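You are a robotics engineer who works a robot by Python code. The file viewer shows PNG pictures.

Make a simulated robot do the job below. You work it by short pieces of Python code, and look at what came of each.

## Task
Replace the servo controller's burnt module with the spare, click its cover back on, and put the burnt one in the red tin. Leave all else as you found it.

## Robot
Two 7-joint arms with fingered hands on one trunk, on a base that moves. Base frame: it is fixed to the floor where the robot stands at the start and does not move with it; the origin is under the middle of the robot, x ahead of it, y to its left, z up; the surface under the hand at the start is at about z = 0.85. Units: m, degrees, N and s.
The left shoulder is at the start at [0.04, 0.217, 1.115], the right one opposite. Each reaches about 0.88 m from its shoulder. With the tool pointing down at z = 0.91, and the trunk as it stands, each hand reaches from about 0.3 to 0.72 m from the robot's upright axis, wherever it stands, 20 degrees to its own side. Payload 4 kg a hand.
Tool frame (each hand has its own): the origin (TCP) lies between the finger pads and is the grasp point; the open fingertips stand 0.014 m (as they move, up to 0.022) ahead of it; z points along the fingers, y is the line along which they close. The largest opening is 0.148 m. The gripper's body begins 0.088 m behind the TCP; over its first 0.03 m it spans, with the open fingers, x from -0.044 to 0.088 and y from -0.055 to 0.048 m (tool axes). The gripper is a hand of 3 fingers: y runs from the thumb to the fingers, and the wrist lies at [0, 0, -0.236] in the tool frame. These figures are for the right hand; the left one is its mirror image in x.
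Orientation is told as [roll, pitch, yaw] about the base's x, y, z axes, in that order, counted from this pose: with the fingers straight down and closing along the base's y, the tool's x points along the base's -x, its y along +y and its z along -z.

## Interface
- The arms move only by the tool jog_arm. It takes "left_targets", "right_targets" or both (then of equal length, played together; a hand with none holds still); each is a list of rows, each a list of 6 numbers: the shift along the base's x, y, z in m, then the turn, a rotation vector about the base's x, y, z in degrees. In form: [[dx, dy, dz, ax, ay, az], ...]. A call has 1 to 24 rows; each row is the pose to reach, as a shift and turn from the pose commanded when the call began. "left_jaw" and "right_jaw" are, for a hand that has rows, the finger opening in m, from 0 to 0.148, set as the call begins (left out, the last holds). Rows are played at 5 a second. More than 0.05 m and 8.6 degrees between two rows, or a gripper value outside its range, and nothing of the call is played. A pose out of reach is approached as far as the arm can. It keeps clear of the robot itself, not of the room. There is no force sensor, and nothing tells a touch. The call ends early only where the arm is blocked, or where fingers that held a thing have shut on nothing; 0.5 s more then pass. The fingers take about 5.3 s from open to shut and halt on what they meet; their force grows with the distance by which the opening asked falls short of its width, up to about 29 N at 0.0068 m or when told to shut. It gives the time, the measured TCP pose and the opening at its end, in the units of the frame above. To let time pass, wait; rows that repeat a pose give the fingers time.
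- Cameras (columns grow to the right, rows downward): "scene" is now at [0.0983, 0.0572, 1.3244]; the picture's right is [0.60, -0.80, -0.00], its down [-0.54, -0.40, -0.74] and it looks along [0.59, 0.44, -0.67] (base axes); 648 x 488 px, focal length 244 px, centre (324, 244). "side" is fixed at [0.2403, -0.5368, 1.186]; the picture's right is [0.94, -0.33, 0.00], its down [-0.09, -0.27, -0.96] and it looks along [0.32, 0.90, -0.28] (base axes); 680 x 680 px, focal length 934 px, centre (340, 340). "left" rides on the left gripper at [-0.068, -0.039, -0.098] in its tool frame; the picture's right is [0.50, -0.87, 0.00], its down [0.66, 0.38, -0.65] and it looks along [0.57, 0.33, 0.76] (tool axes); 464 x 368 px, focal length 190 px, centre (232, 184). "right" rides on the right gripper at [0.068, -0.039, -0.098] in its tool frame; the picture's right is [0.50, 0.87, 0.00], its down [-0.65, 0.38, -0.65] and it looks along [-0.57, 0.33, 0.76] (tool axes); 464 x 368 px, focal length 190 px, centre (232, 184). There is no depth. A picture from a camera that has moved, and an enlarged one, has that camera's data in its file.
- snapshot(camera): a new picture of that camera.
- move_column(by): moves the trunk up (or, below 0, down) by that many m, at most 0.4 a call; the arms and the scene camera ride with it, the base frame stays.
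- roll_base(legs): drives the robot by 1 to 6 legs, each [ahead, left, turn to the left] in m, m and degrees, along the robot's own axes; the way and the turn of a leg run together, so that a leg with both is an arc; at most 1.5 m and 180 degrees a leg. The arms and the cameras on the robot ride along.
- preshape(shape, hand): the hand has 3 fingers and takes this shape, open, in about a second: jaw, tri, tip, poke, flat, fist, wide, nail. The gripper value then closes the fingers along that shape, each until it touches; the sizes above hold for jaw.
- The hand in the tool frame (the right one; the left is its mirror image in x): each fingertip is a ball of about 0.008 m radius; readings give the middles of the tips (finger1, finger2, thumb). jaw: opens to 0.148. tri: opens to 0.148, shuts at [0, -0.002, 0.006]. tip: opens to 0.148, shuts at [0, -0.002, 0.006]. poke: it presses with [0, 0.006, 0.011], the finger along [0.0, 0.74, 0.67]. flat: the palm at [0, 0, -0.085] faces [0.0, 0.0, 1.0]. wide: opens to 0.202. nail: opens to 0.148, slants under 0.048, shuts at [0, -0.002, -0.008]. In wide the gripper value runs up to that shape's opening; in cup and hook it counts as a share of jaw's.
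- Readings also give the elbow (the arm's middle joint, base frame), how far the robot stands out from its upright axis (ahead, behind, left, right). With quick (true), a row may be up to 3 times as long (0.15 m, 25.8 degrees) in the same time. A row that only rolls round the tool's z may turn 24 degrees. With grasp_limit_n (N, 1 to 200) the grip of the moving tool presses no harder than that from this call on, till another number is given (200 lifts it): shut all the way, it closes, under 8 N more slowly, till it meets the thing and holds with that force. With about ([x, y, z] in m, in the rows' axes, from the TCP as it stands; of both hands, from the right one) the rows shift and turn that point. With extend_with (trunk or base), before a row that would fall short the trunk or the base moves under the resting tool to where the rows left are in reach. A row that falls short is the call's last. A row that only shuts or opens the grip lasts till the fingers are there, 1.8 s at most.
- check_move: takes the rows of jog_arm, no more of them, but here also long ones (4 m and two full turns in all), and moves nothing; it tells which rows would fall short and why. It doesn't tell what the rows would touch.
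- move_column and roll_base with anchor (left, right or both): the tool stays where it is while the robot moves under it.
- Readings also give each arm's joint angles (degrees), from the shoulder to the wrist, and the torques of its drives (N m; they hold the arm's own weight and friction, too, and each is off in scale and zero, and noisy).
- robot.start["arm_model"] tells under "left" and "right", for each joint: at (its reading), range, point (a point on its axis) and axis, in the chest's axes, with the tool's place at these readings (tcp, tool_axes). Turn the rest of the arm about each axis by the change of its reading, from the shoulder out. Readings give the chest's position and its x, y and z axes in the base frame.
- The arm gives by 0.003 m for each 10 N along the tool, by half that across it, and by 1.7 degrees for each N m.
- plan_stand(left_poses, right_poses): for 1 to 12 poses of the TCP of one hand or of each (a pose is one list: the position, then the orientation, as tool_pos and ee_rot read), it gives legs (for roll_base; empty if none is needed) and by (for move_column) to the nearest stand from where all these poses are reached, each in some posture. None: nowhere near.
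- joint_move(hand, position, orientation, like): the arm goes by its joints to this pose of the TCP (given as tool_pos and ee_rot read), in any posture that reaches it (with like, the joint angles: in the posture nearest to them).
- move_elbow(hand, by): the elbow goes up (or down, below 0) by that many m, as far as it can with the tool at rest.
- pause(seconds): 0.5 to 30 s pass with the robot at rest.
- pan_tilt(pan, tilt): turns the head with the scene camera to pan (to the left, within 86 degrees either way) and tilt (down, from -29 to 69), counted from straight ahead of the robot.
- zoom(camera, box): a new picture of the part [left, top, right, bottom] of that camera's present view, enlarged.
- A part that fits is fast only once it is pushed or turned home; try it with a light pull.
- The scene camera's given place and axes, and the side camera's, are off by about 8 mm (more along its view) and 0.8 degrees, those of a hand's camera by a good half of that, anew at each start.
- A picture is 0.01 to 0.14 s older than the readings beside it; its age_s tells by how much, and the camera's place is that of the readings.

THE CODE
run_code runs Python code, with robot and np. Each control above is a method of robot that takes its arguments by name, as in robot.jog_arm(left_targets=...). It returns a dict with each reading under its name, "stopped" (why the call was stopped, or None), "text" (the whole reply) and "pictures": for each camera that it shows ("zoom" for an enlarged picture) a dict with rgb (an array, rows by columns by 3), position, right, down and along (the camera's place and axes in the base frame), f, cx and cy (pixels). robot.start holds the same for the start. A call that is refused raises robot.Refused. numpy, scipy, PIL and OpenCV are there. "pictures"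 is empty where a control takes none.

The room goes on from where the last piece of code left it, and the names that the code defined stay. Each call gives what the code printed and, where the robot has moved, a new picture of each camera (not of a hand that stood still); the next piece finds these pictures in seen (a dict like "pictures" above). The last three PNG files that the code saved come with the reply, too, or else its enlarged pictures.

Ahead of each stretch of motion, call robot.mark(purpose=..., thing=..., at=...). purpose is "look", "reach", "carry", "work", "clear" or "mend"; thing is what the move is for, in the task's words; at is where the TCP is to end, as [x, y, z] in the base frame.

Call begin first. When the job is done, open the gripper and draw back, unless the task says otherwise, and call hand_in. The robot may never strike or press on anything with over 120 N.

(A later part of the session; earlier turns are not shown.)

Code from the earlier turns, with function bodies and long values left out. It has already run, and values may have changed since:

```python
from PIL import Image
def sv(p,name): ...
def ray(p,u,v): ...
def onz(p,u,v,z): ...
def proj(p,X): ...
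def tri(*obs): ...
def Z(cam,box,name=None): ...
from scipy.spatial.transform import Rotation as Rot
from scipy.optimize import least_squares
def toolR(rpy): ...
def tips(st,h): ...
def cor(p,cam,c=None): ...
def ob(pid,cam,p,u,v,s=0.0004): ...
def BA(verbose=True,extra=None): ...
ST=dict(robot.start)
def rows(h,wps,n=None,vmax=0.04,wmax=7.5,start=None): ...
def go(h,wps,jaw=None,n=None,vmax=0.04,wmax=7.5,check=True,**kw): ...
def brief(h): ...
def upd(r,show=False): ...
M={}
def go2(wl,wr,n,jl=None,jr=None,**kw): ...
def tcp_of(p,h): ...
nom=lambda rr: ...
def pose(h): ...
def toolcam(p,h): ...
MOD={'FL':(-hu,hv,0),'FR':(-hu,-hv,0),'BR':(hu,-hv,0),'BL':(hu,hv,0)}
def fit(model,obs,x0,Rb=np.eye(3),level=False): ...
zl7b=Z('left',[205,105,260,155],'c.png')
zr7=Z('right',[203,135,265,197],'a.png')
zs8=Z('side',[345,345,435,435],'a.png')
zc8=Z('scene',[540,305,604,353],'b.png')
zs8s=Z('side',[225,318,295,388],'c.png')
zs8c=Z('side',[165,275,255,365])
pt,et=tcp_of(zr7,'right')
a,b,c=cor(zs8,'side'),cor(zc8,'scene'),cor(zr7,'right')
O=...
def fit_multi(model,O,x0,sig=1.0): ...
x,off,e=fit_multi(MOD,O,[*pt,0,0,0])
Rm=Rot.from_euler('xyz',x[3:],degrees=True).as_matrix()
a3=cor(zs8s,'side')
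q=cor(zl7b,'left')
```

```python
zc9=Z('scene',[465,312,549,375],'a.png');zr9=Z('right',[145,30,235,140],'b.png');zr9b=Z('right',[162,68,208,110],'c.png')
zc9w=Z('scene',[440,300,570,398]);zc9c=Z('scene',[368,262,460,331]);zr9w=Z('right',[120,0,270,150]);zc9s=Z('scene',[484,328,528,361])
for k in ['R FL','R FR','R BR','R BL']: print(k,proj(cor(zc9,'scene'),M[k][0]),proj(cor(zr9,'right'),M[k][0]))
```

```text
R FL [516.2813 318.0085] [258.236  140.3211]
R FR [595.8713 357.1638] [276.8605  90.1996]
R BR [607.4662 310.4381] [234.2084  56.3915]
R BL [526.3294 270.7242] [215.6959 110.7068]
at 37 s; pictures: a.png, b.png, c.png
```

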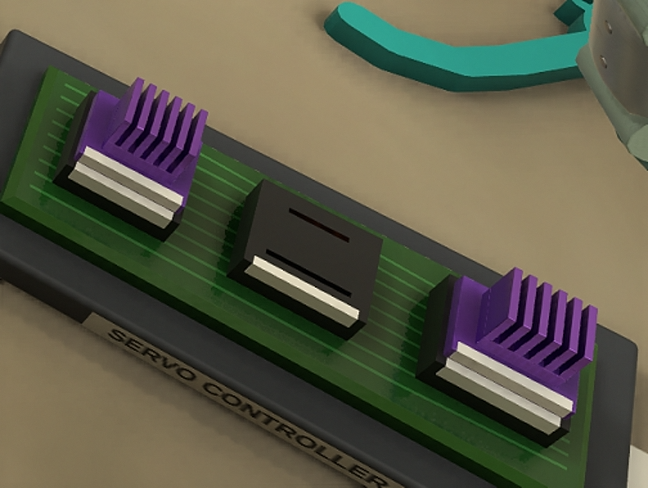

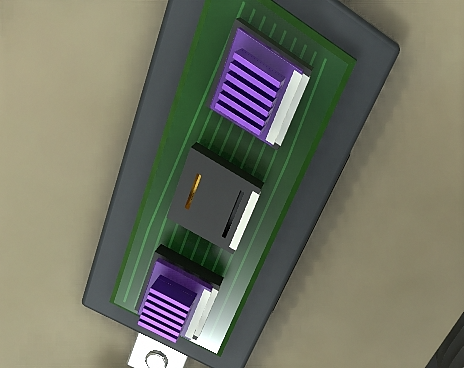

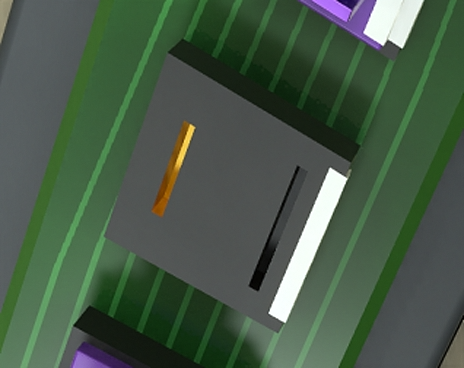

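```python
q=cor(zr9b,'right');Q=[onz(q,*uv,.8785) for uv in [(168,52),(352,163),(280,333),(105,237)]];print(np.mean(Q,0))
q=cor(zc9,'scene');Q=[onz(q,*uv,.8785) for uv in [(262,179),(383,238),(365,320),(243,257)]];print(np.mean(Q,0))
e=[0.4,0.5,95.8]
r=go('right',[([0.474,0.411,0.96],e),([0.483,0.415,0.909],e)],n=10)
brief('right')
zr10=Z('right',[190,105,280,195],'a.png');zc10=Z('scene',[470,310,554,373],'b.png');zs10=Z('side',[225,308,295,378],'c.png');print(tcp_of(zr10,'right'))
```

```text
[0.4837 0.4142 0.8785]
[0.4819 0.4176 0.8785]
{'t': 39.9, 'right_tool_pos': [0.481, 0.416, 0.9096], 'right_ee_rot': [0.3, 0.1, 96.0], 'right_finger_gap': 0.0149, 'right_fingertips': [[0.0135, 0.0079, 0.0043], [-0.0117, 0.0073, 0.0049], [0.0, -0.0143, 0.0048]], 'right_joint angles': [98.4, 25.4, -95.5, 102.8, -116.0, 104.7, 45.6], 'right_joint torques': [17.63, 0.48, 5.47, 0.24, 0.01, -0.09, 0.14], 'right_elbow': [0.4219, 0.1415, 1.1612], 'stopped': None}
(array([0.4831, 0.4165, 0.9094]), array([ 0.2605,  0.1924, 95.9899]))
at 40 s; pictures: scene, right, side, a.png, b.png, c.png
```

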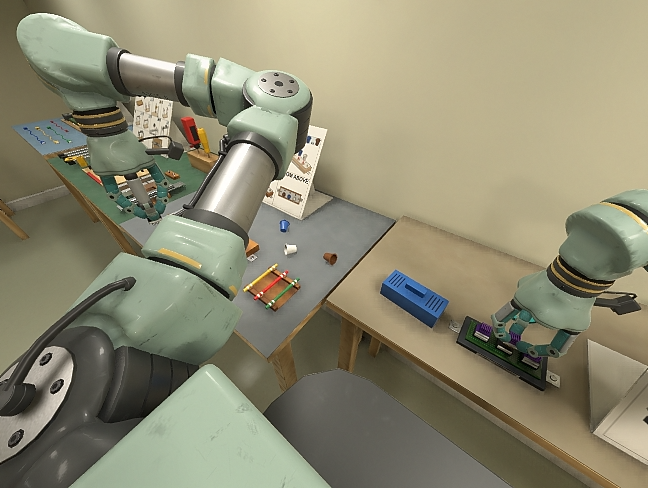

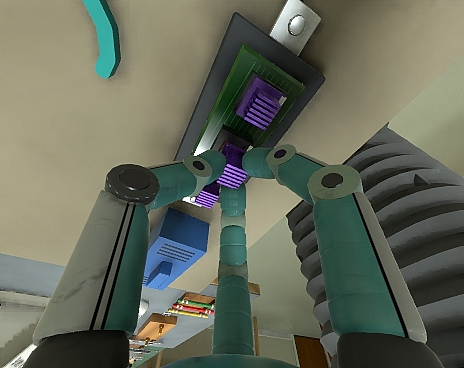

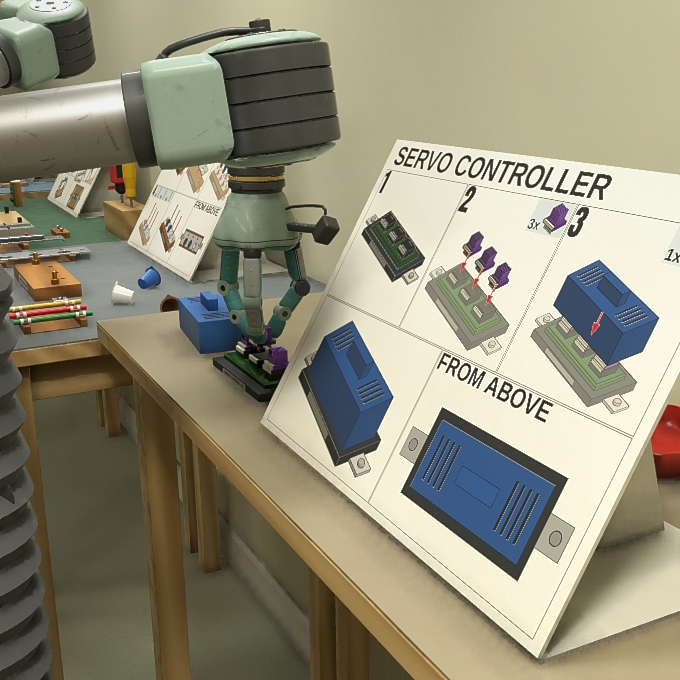

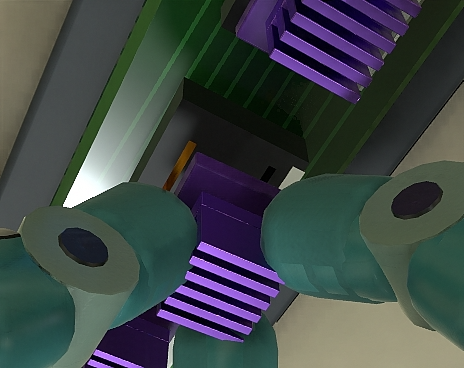

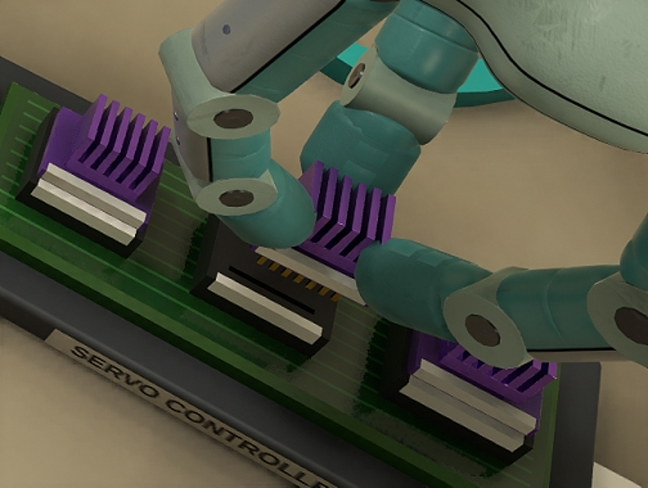

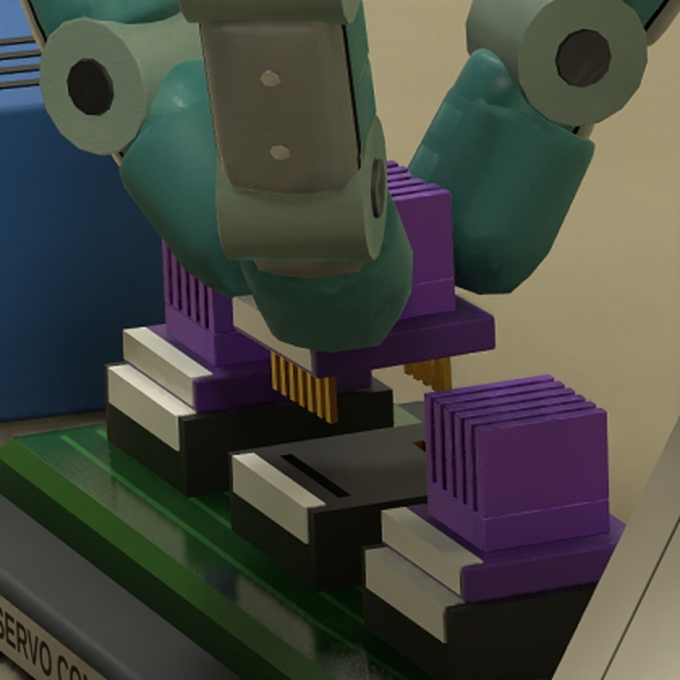

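```python
def G(p,name,g=.6): Image.fromarray((255*(p['rgb']/255.)**g).astype(np.uint8)).save(name)
zc10b=Z('scene',[492,329,528,356]);zs10b=Z('side',[243,328,279,364]);G(zc10b,'a.png');G(zs10b,'b.png')
zr10b=Z('right',[203,118,265,190]);G(zr10b,'c.png')
```

```text
at 40 s; pictures: a.png, b.png, c.png
```

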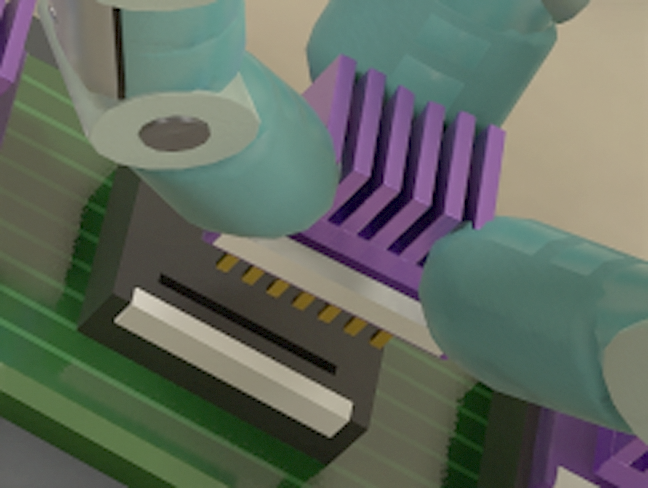

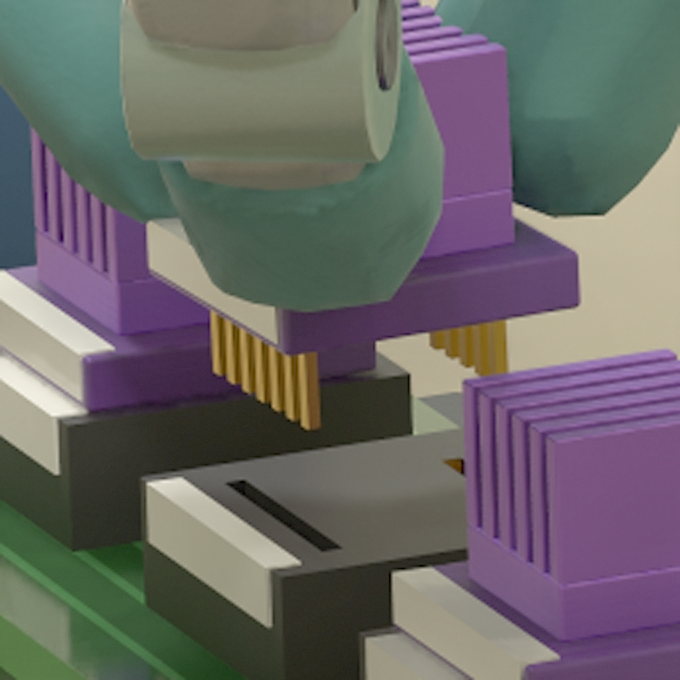

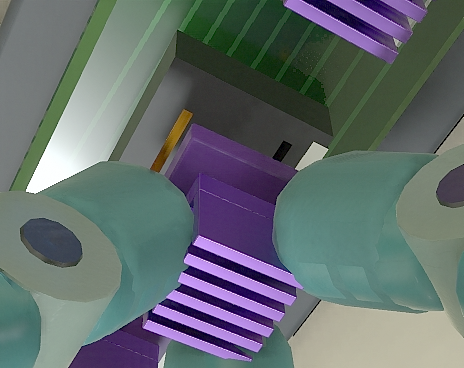

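```python
a,b,c=cor(zs10b,'side'),cor(zc10b,'scene'),cor(zr10b,'right')
sl=tri((a,235,482),(b,161,277));sr=tri((a,333,549),(b,336,371));pl=tri((a,219,374),(b,222,266));pr=tri((a,313,428),(b,377,343))
print(sl,sr,pl,pr,sep='\n')
print('offset',(sl[0]+sr[0])/2-(pl[0]+pr[0])/2)
for l,r_ in[(sl,sr),(pl,pr)]:
    d=l[0]-r_[0];print(np.linalg.norm(d),np.degrees(np.arctan2(-d[0],d[1])),np.degrees(np.arcsin(d[2]/np.linalg.norm(d))))
def mk(hu,hv,pu,pv,h1,h2):
    m={'FL':(-hu,hv,0),'FR':(-hu,-hv,0),'BR':(hu,-hv,0),'BL':(hu,hv,0)}
    for k in list(m):
        a_,b_,_=m[k];m['b'+k]=(a_,b_,-h1);m['p'+k]=(np.sign(a_)*pu,np.sign(b_)*pv,-h1);m['q'+k]=(np.sign(a_)*pu,np.sign(b_)*pv,-h2)
    return m
# size of the module from the close pictures
def cost(d):
    x,off,e=fit_multi(mk(*(d/1000)),O,[.42,-.1,1.029,0,0,2]);return e
from scipy.optimize import minimize
def res_all(y):
    m=mk(*(y[:6]/1000));x=y[6:];R=Rot.from_euler('xyz',x[3:6],degrees=True).as_matrix();r=[]
    for j,(p,k,u,v) in enumerate(O):
        i=0 if j<6 else 1 if j<11 else 2
        o,d=ray(p,u,v);r+=list(np.cross((x[:3]+x[6+3*i:9+3*i])/1000+R@np.array(m[k])-o,d)*1000/.15)
    return np.r_[r,x[6:]]
s=least_squares(res_all,np.r_[7.4,7.6,11.3,11.9,14,17.6,420,-100,1029,0,0,2,np.zeros(9)]);print(s.x[:12],np.abs(s.fun).max()*.15)
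MOD=mk(*(s.x[:6]/1000))
O2=[(a,'qFR',286,355),(a,'qBR',579,305),(a,'pBR',578,252),(a,'BR',506,44),(a,'bBR',514,241),(a,'qFL',149,273),
    (b,'BL',342,54),(b,'BR',506,130),(b,'qFL',203,237),(b,'qFR',444,359),
    (c,'BR',197,235),(c,'BL',141,327),(c,'FL',253,361),(c,'bBR',200,172),(c,'qBR',194,124),(c,'pBR',193,135)]
print(fit_multi(MOD,O2,[.483,.415,.909,0,0,7]))
a3,b3,c3=cor(zs10,'side'),cor(zc9,'scene'),cor(zr9,'right')
print('seated L',fit_multi(MOD,[(cor(zs8s,'side'),)*0+(a4,k,u,v) for a4 in [cor(zs8s,'side')] for k,u,v in [('FL',161,122),('FR',211,152),('BR',331,136),('BL',280,106),('bFR',216,268),('bBR',334,251),('pBR',371,260),('qBR',372,288),('qFR',196,314),('pFR',194,284)]]+[(b3,'BL',137,77),(b3,'BR',208,112),(b3,'FR',196,157),(b3,'FL',124,120)],[.478,.454,.896,0,0,7]))
```

```text
(array([0.4744, 0.4248, 0.8771]), [0.0, 0.0])
(array([0.4767, 0.407 , 0.8771]), [0.0001, 0.0001])
(array([0.473 , 0.4219, 0.8859]), [0.0001, 0.0001])
(array([0.4756, 0.4067, 0.886 ]), [0.0, 0.0])
offset [ 0.0013  0.0016 -0.0089]
0.01797973500636991 7.3135425309659 -0.09471141020828598
0.015477274539881007 9.89859088071542 -0.3007683690628074
[   7.6339    7.5064   10.8341   12.0391   14.1655   18.0617  420.6782
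  -99.5858 1029.2843   -0.6074   -0.8654    2.4332] 0.5124496092851344
(array([ 0.4825,  0.4159,  0.9102, -0.4284,  0.0805,  8.9617]), array([-0.55,  0.16,  0.51, -0.26, -0.12, -0.09,  0.81, -0.04, -0.42]), array([0.2 , 0.25, 0.13, 0.3 , 0.34, 0.23, 0.39, 0.43, 0.19, 0.22, 0.13,
       0.66, 0.52, 0.23, 0.43, 0.09]))
seated L (array([ 0.4775,  0.457 ,  0.8961, -0.3476,  1.233 ,  7.4859]), array([ 0.82, -0.03, -0.66, -0.82,  0.03,  0.66]), array([0.15, 0.49, 0.14, 0.26, 0.69, 0.26, 0.24, 0.39, 0.37, 0.56, 0.47,
       0.47, 0.46, 0.48]))
at 40 s; pictures: none, as the robot has not moved
```

```python
r=upd(robot.jog_arm(right_targets=[[.0009,.0009,-.003,.1,.1,-1.2],[.0013,.0013,-.006,.2,.2,-1.9],[.0013,.0013,-.0073,.2,.2,-1.9]]))
brief('right')
zc11=Z('scene',[492,329,528,356]);zs11=Z('side',[243,328,279,364]);G(zc11,'a.png');G(zs11,'b.png')
zr11=Z('right',[203,118,265,190]);G(zr11,'c.png');print(tcp_of(zr11,'right'))
```

```text
{'t': 41.1, 'right_tool_pos': [0.4844, 0.4183, 0.9025], 'right_ee_rot': [0.3, 0.2, 93.9], 'right_finger_gap': 0.0149, 'right_fingertips': [[0.0135, 0.0079, 0.0043], [-0.0117, 0.0073, 0.0049], [0.0, -0.0143, 0.0048]], 'right_joint angles': [97.4, 25.1, -95.6, 102.2, -116.6, 104.4, 47.6], 'right_joint torques': [17.44, 0.16, 5.48, 0.24, 0.02, -0.03, 0.08], 'right_elbow': [0.4217, 0.1423, 1.156], 'stopped': None}
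(array([0.4852, 0.4162, 0.9022]), array([ 0.3698,  0.3443, 93.9937]))
at 41 s; pictures: scene, right, side, a.png, b.png, c.png
```

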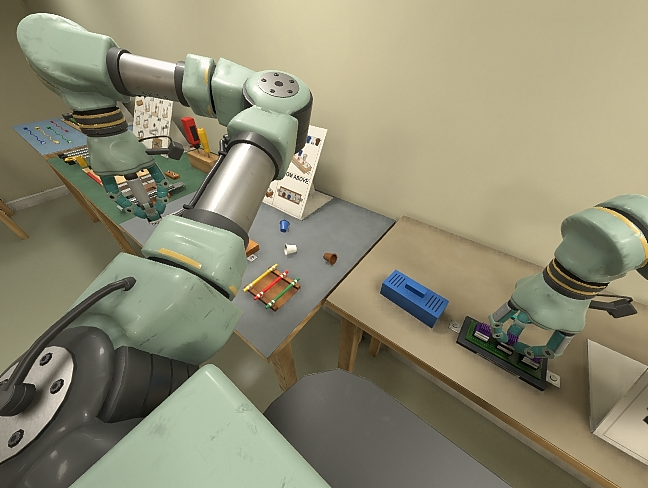

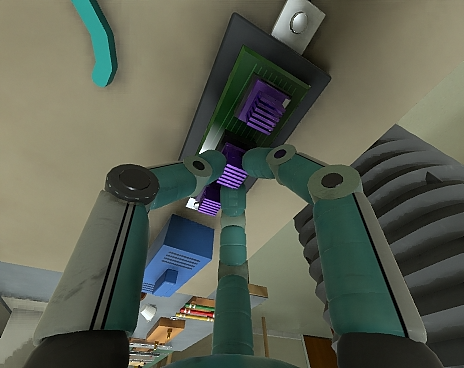

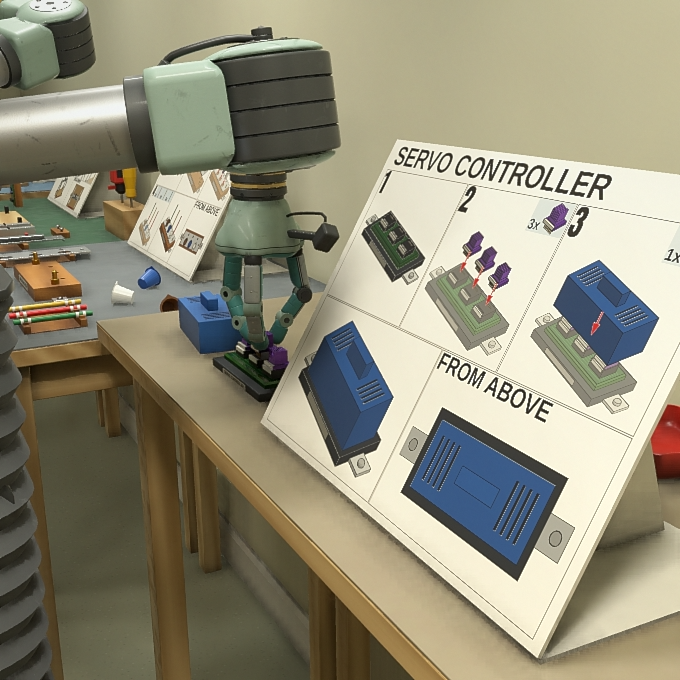

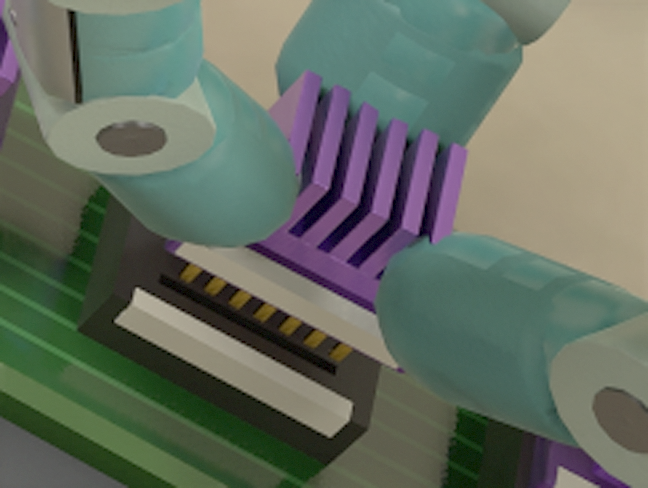

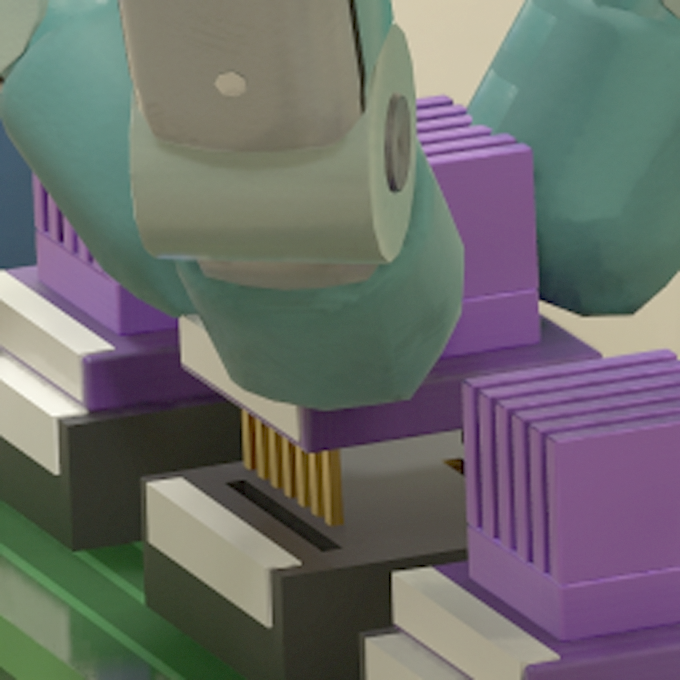

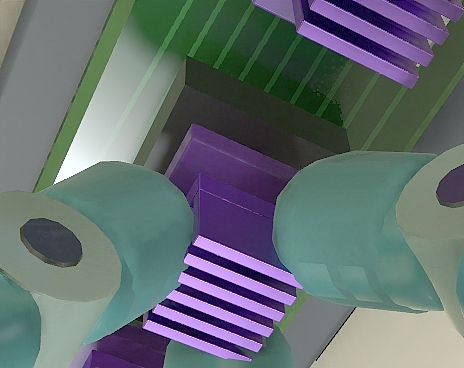

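```python
a,b=cor(zs11,'side'),cor(zc11,'scene')
sl=tri((a,235,482),(b,161,277));sr=tri((a,333,549),(b,336,371));pl=tri((a,250,472),(b,185,278));pr=tri((a,336,525),(b,336,357))
d=(sl[0]+sr[0])/2-(pl[0]+pr[0])/2;print(d)
assert abs(d[0])<.001 and abs(d[1])<.001
robot.mark(purpose="work",thing="spare module",at=[0.484,0.417,0.893])
r=upd(robot.jog_arm(right_targets=[[d[0],d[1],z,0,0,0] for z in [-.0003,-.0015,-.003,-.005]]))
brief('right')
zc12=Z('scene',[492,329,528,356]);zs12=Z('side',[243,328,279,364]);G(zc12,'a.png');G(zs12,'b.png')
zr12=Z('right',[203,118,265,190]);G(zr12,'c.png');print(tcp_of(zr12,'right'))
```

```text
[-0.0006  0.0005 -0.0013]
{'t': 42.6, 'right_tool_pos': [0.4834, 0.4172, 0.9], 'right_ee_rot': [0.2, 0.2, 93.9], 'right_finger_gap': 0.0151, 'right_fingertips': [[0.0135, 0.0079, 0.0043], [-0.0117, 0.0073, 0.0049], [0.0002, -0.0123, 0.0055]], 'right_joint angles': [97.1, 25.1, -95.7, 102.5, -117.0, 104.2, 48.0], 'right_joint torques': [15.9, -1.15, 3.91, 0.69, 0.34, 0.07, 0.14], 'right_elbow': [0.4246, 0.1452, 1.1537], 'stopped': None}
(array([0.4843, 0.4163, 0.8998]), array([ 0.2183,  0.2846, 93.8454]))
at 43 s; pictures: scene, side, a.png, b.png, c.png
```

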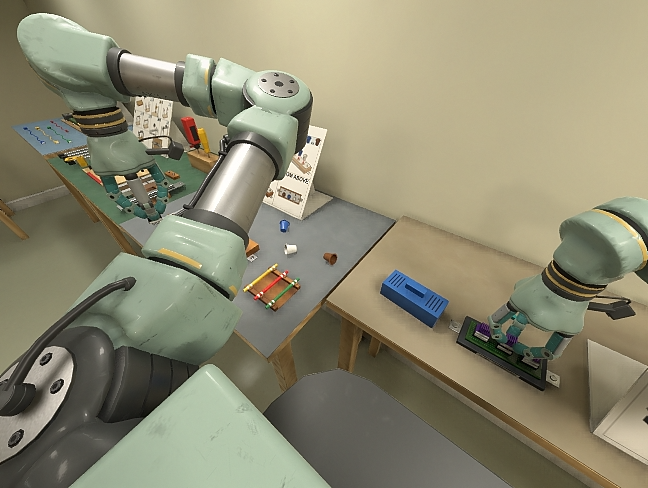

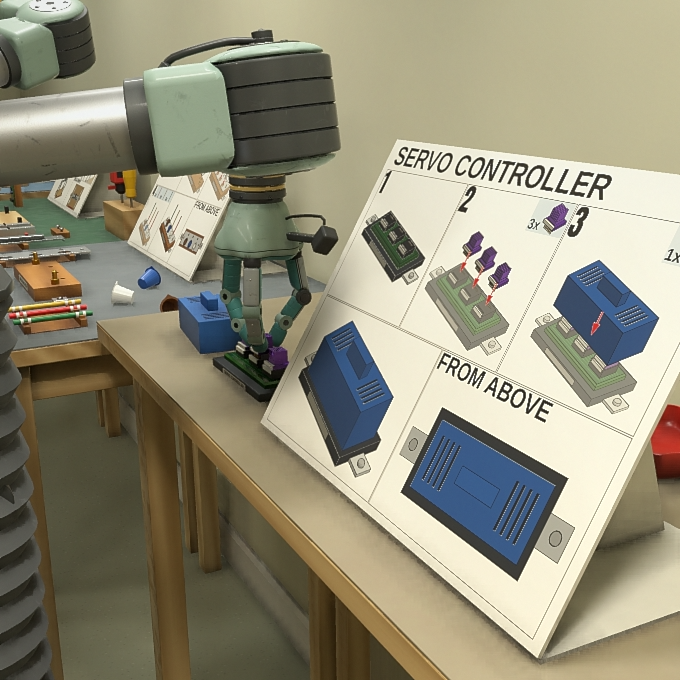

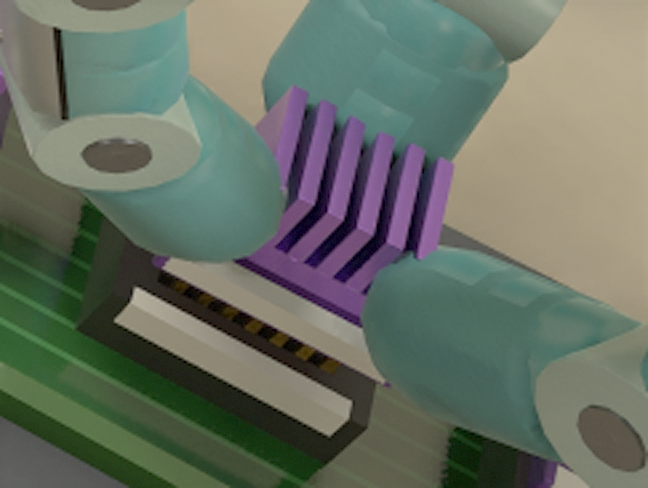

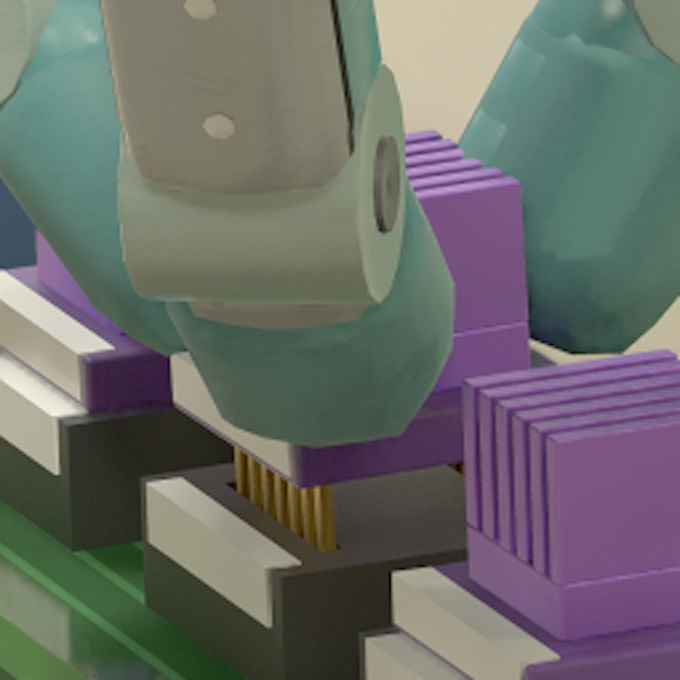

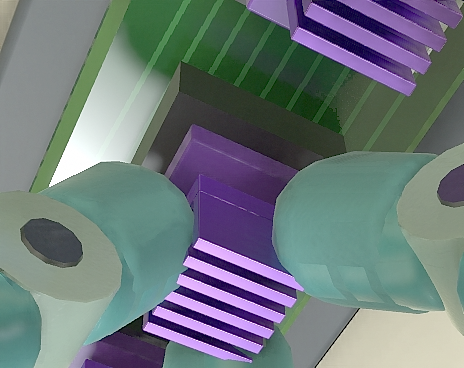

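```python
r=upd(robot.jog_arm(right_targets=[[0,0,z,0,0,0] for z in [-.0015,-.003,-.0045]]))
brief('right')
zc12=Z('scene',[492,329,528,356]);zs12=Z('side',[243,328,279,364]);G(zc12,'a.png');G(zs12,'b.png')
zr12=Z('right',[203,118,265,190]);G(zr12,'c.png');print(tcp_of(zr12,'right'))
```

```text
{'t': 43.8, 'right_tool_pos': [0.483, 0.417, 0.8977], 'right_ee_rot': [0.3, 0.2, 93.9], 'right_finger_gap': 0.0153, 'right_fingertips': [[0.0135, 0.0079, 0.0043], [-0.0117, 0.0073, 0.0049], [0.0002, -0.0123, 0.0055]], 'right_joint angles': [96.8, 25.0, -95.8, 102.2, -117.1, 103.9, 48.0], 'right_joint torques': [13.59, -1.02, 2.79, -0.05, -0.16, -0.34, 0.06], 'right_elbow': [0.4232, 0.1427, 1.1526], 'stopped': None}
(array([0.4842, 0.4172, 0.8972]), array([ 0.2985,  0.2532, 93.8759]))
at 44 s; pictures: scene, side, a.png, b.png, c.png
```

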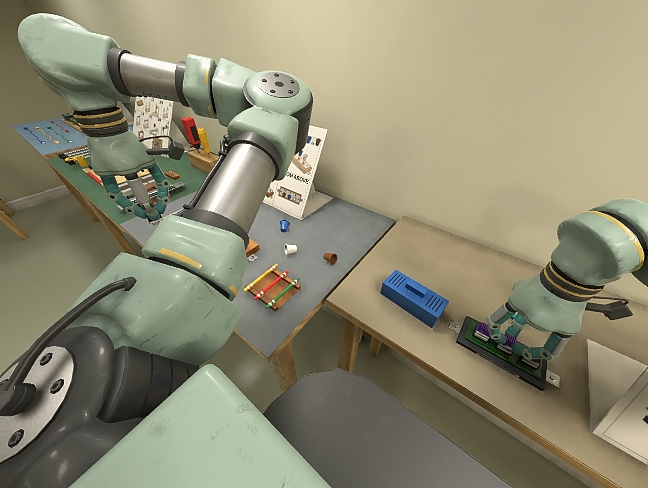

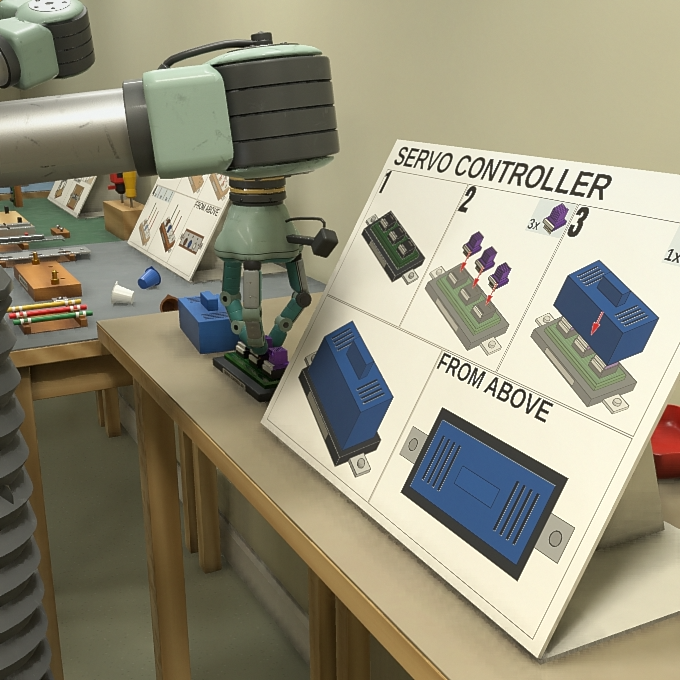

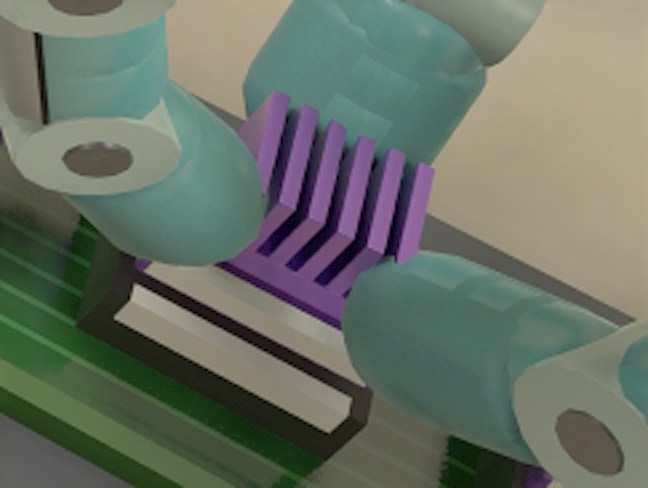

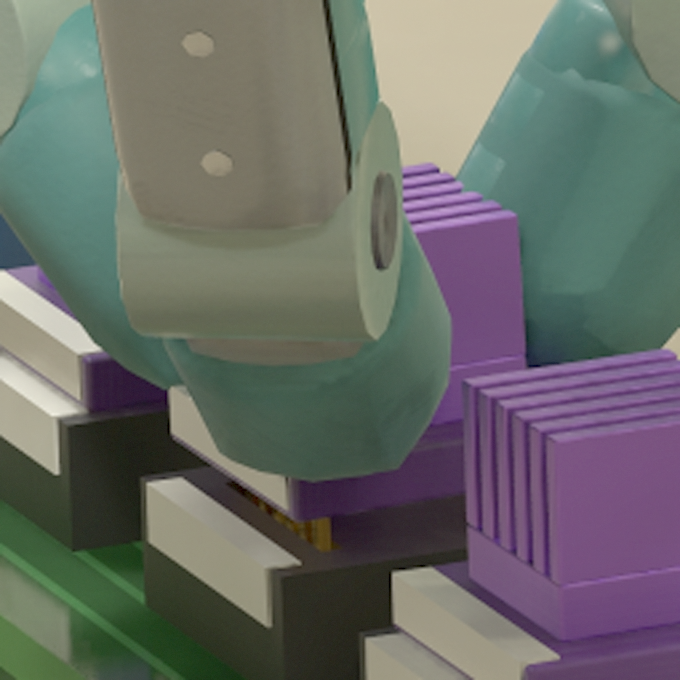

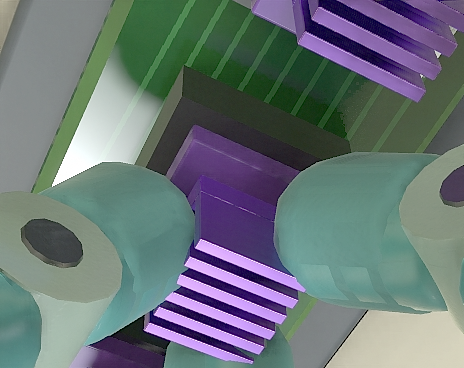

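```python
r=upd(robot.jog_arm(right_targets=[[0,0,z,0,0,0] for z in [-.002,-.004,-.0055,-.007]]))
brief('right')
zc12=Z('scene',[492,329,528,356]);zs12=Z('side',[225,318,295,388]);G(zc12,'a.png');sv(zs12,'b.png')
zr12=Z('right',[203,118,265,190]);G(zr12,'c.png');print(tcp_of(zr12,'right'))
```

```text
{'t': 45.3, 'right_tool_pos': [0.484, 0.417, 0.8924], 'right_ee_rot': [0.3, 0.1, 93.9], 'right_finger_gap': 0.0159, 'right_fingertips': [[0.0135, 0.0079, 0.0043], [-0.0106, 0.0066, 0.0049], [0.0002, -0.0123, 0.0055]], 'right_joint angles': [96.3, 24.9, -95.9, 102.0, -117.3, 103.6, 48.0], 'right_joint torques': [11.08, -0.96, 1.45, 0.17, -0.16, -0.61, 0.1], 'right_elbow': [0.4249, 0.1445, 1.1497], 'stopped': None}
(array([0.4824, 0.419 , 0.8944]), array([ 0.2972,  0.0586, 93.8306]))
at 45 s; pictures: scene, right, side, a.png, b.png, c.png
```

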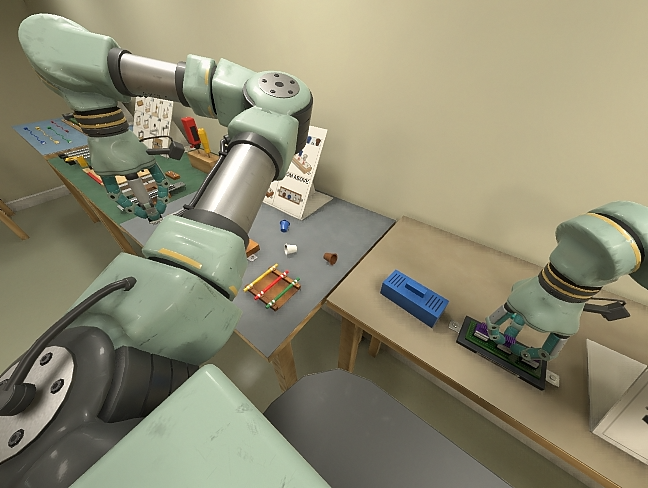

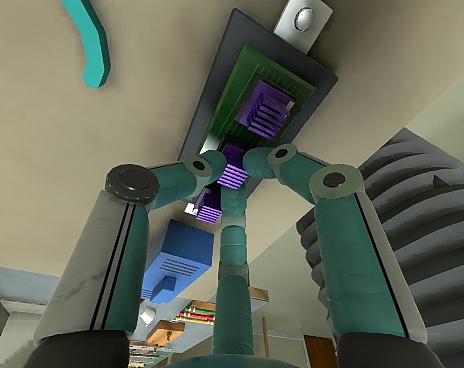

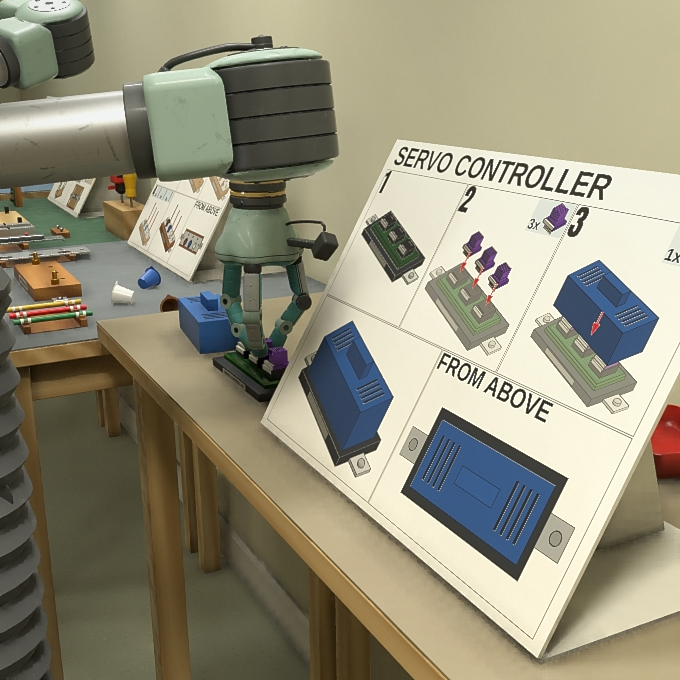

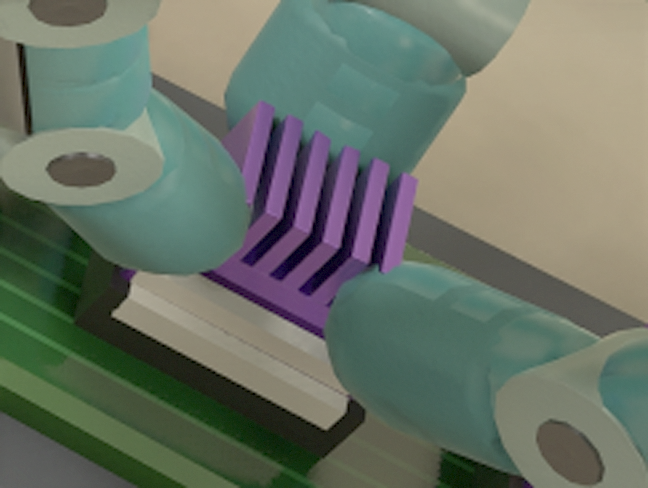

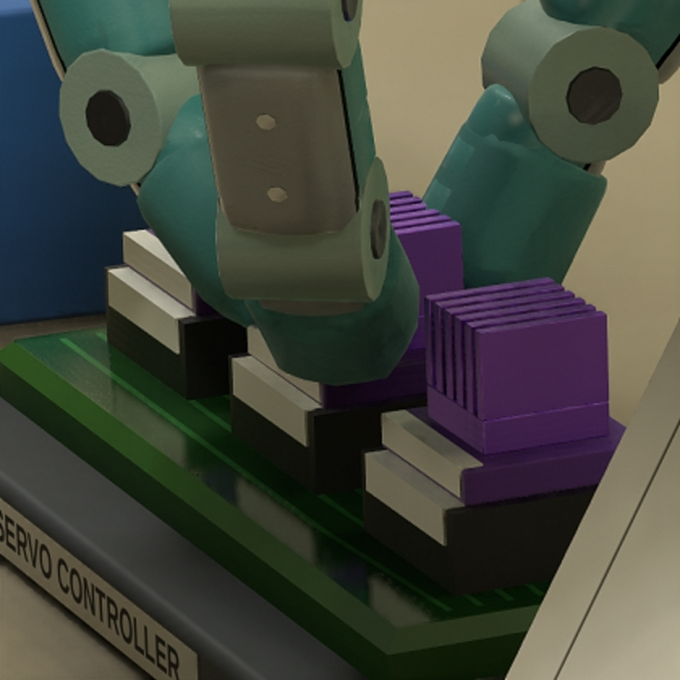

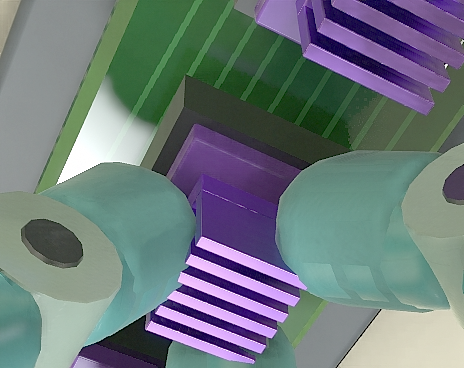

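```python
r=upd(robot.jog_arm(right_targets=[[0,0,z,0,0,0] for z in [-.002,.003,.008,.0102]]))
brief('right')
zs13=Z('side',[225,318,295,388],'b.png')
zr13=Z('right',[203,118,265,190]);G(zr13,'c.png');print(tcp_of(zr13,'right'))
```

```text
{'t': 46.7, 'right_tool_pos': [0.4838, 0.4169, 0.8936], 'right_ee_rot': [0.4, 0.4, 93.9], 'right_finger_gap': 0.0153, 'right_fingertips': [[0.014, 0.0075, 0.0059], [-0.0115, 0.0072, 0.0054], [0.0002, -0.0123, 0.0055]], 'right_joint angles': [96.6, 25.1, -95.9, 102.4, -117.2, 103.8, 48.2], 'right_joint torques': [19.17, 0.52, 6.17, 0.42, 0.01, 0.19, 0.18], 'right_elbow': [0.4218, 0.1432, 1.1522], 'stopped': None}
(array([0.4834, 0.4181, 0.8948]), array([ 0.3682,  0.3171, 93.8473]))
at 47 s; pictures: scene, side, b.png, c.png
```

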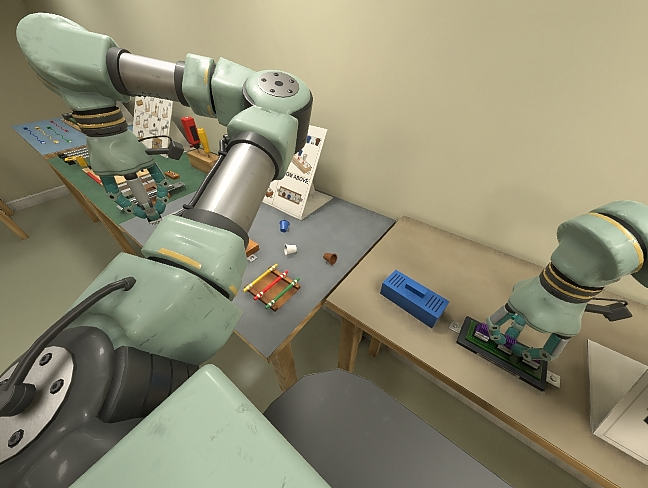

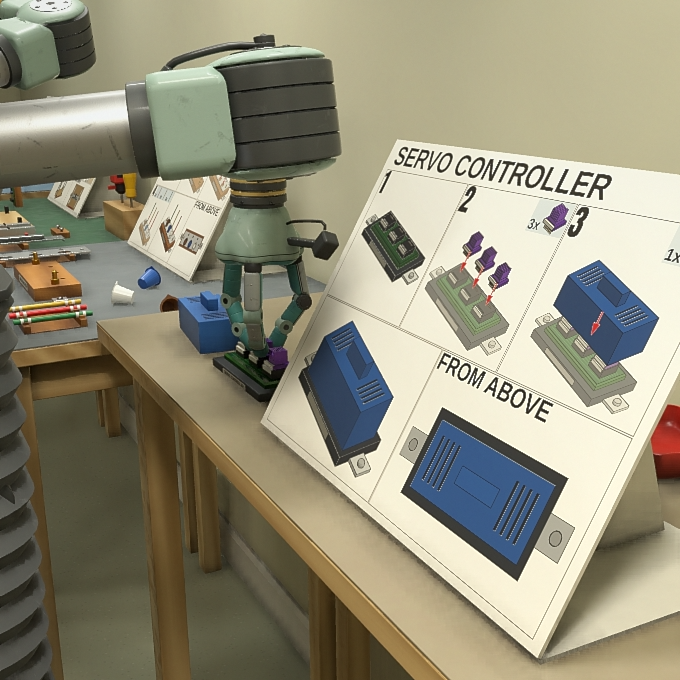

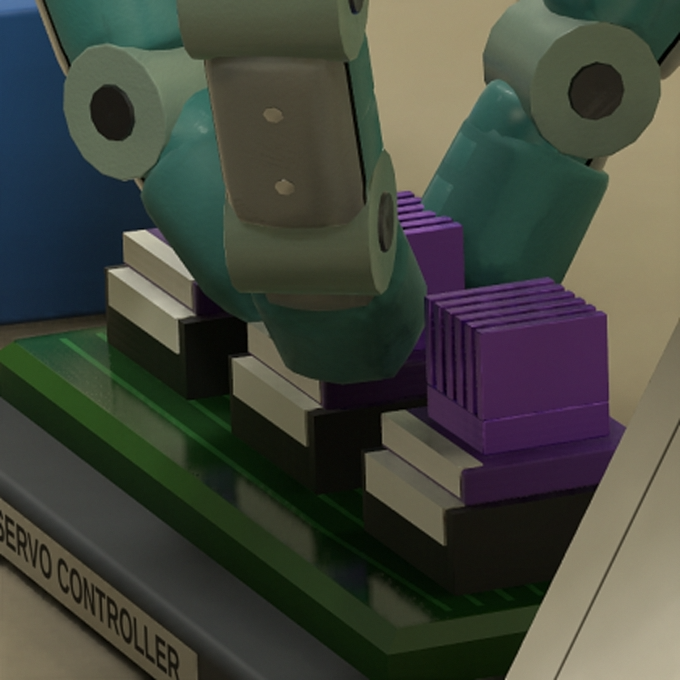

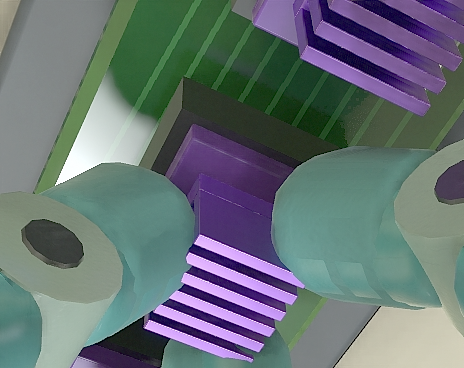

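```python
zc13=Z('scene',[368,262,460,331],'a.png');zs13c=Z('side',[165,275,255,365],'b.png');zr13c=Z('right',[125,205,235,315],'c.png');sv(zs8c,'b.png')
```

```text
at 47 s; pictures: a.png, c.png, b.png
```

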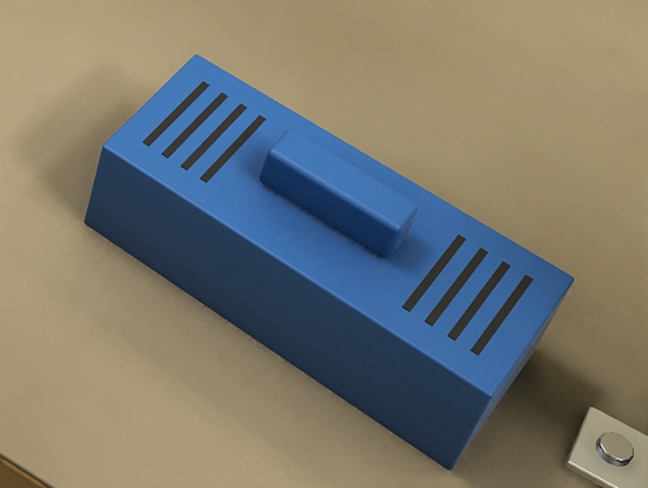

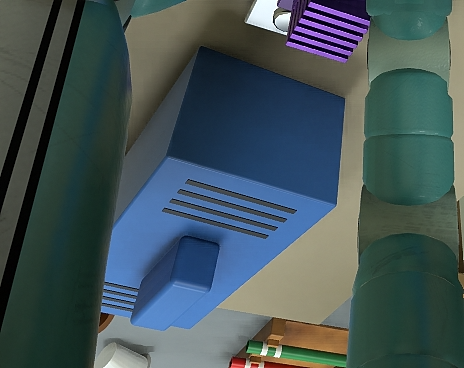

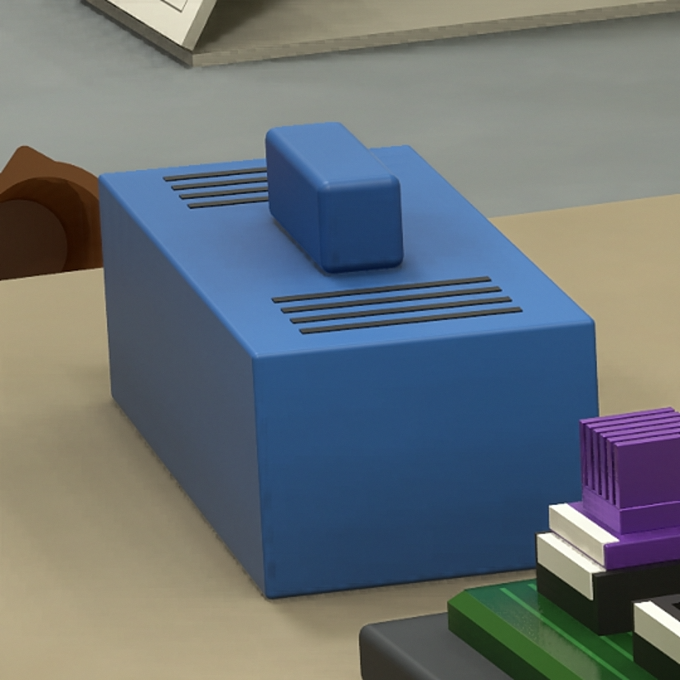

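```python
cu,cv,ch=.0274,.0645,.0397
COV={'FL':(-cu,cv,0),'FR':(-cu,-cv,0),'BR':(cu,-cv,0),'BL':(cu,cv,0)}
for k in list(COV): COV['b'+k]=(*COV[k][:2],-ch)
a,b,c=cor(zs8c,'side'),cor(zc13,'scene'),cor(zr13c,'right')
x,off,e_=fit_multi(COV,[(a,'FL',99,175),(a,'FR',253,359),(a,'BR',594,321),(a,'BL',410,146),(a,'bFR',266,598),(a,'bFL',112,398),
 (b,'FL',104,146),(b,'BL',196,54),(b,'BR',574,278),(b,'FR',491,397),(b,'bFR',451,470),(b,'bFL',84,222),
 (c,'FR',337,205),(c,'BR',167,156),(c,'bFR',346,98),(c,'bBR',200,46),(c,'FL',189,329)],[.46,.595,.892,0,0,0],2)
print(x,off,e_)
yw=x[5];T=x[:3]+np.array([-.0055*np.cos(np.radians(yw)),-.0055*np.sin(np.radians(yw)),.0155]);print(T)
assert np.linalg.norm(T-[.456,.595,.908])<.01
robot.mark(purpose="clear",thing="spare module",at=[0.484,0.417,0.93])
r=upd(robot.jog_arm(right_targets=[[0,0,-.0012,0,0,0]]*3,right_jaw=0.031))
brief('right')
assert ST['right_finger_gap']>.027
robot.mark(purpose="reach",thing="servo controller's cover",at=list(map(float,T)))
e=[0,0,90+yw]
r=go('right',[([.4838,.4175,.925],[0.2,0.2,93.5]),([.480,.45,.948],e),([T[0]+.002,T[1]-.02,.945],e),([T[0],T[1],.932],e)],n=13)
brief('right')
zs14=Z('side',[225,318,295,388],'a.png');zc14=Z('scene',[440,300,570,398],'b.png');zr14=Z('right',[135,10,345,220],'c.png');print(tcp_of(zr14,'right'))
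```

```text
[ 0.4598  0.5936  0.8928 -0.0791 -0.1444  0.9135] [-1.49 -4.21  0.77 -0.23  3.05 -0.88  1.72  1.16  0.11] [0.34 0.31 0.3  0.17 0.3  0.36 0.22 0.11 0.16 0.3  0.19 0.15 0.13 0.26
 0.31 0.34 0.37]
[0.4543 0.5935 0.9083]
{'t': 48.0, 'right_tool_pos': [0.484, 0.4171, 0.894], 'right_ee_rot': [0.4, 0.3, 93.9], 'right_finger_gap': 0.0304, 'right_fingertips': [[0.0212, 0.0114, 0.0062], [-0.0194, 0.0108, 0.0052], [0.0006, -0.0229, 0.0057]], 'right_joint angles': [96.6, 25.0, -95.9, 102.3, -117.2, 103.8, 48.1], 'right_joint torques': [17.42, -0.46, 5.52, 0.11, 0.0, -0.07, 0.15], 'right_elbow': [0.4218, 0.1432, 1.1522], 'stopped': None}
{'t': 51.2, 'right_tool_pos': [0.4533, 0.5935, 0.9324], 'right_ee_rot': [0.1, 0.2, 91.1], 'right_finger_gap': 0.031, 'right_fingertips': [[0.0212, 0.0114, 0.0062], [-0.021, 0.012, 0.0051], [0.0006, -0.0229, 0.0057]], 'right_joint angles': [99.6, -1.7, -93.1, 80.6, -114.0, 107.0, 54.4], 'right_joint torques': [17.5, 0.85, 5.14, 0.1, -0.06, -0.1, 0.11], 'right_elbow': [0.4163, 0.3119, 1.1735], 'stopped': None}
(array([0.4547, 0.5924, 0.9327]), array([ 0.2775,  0.0359, 91.0448]))
at 51 s; pictures: scene, right, side, a.png, b.png, c.png
```

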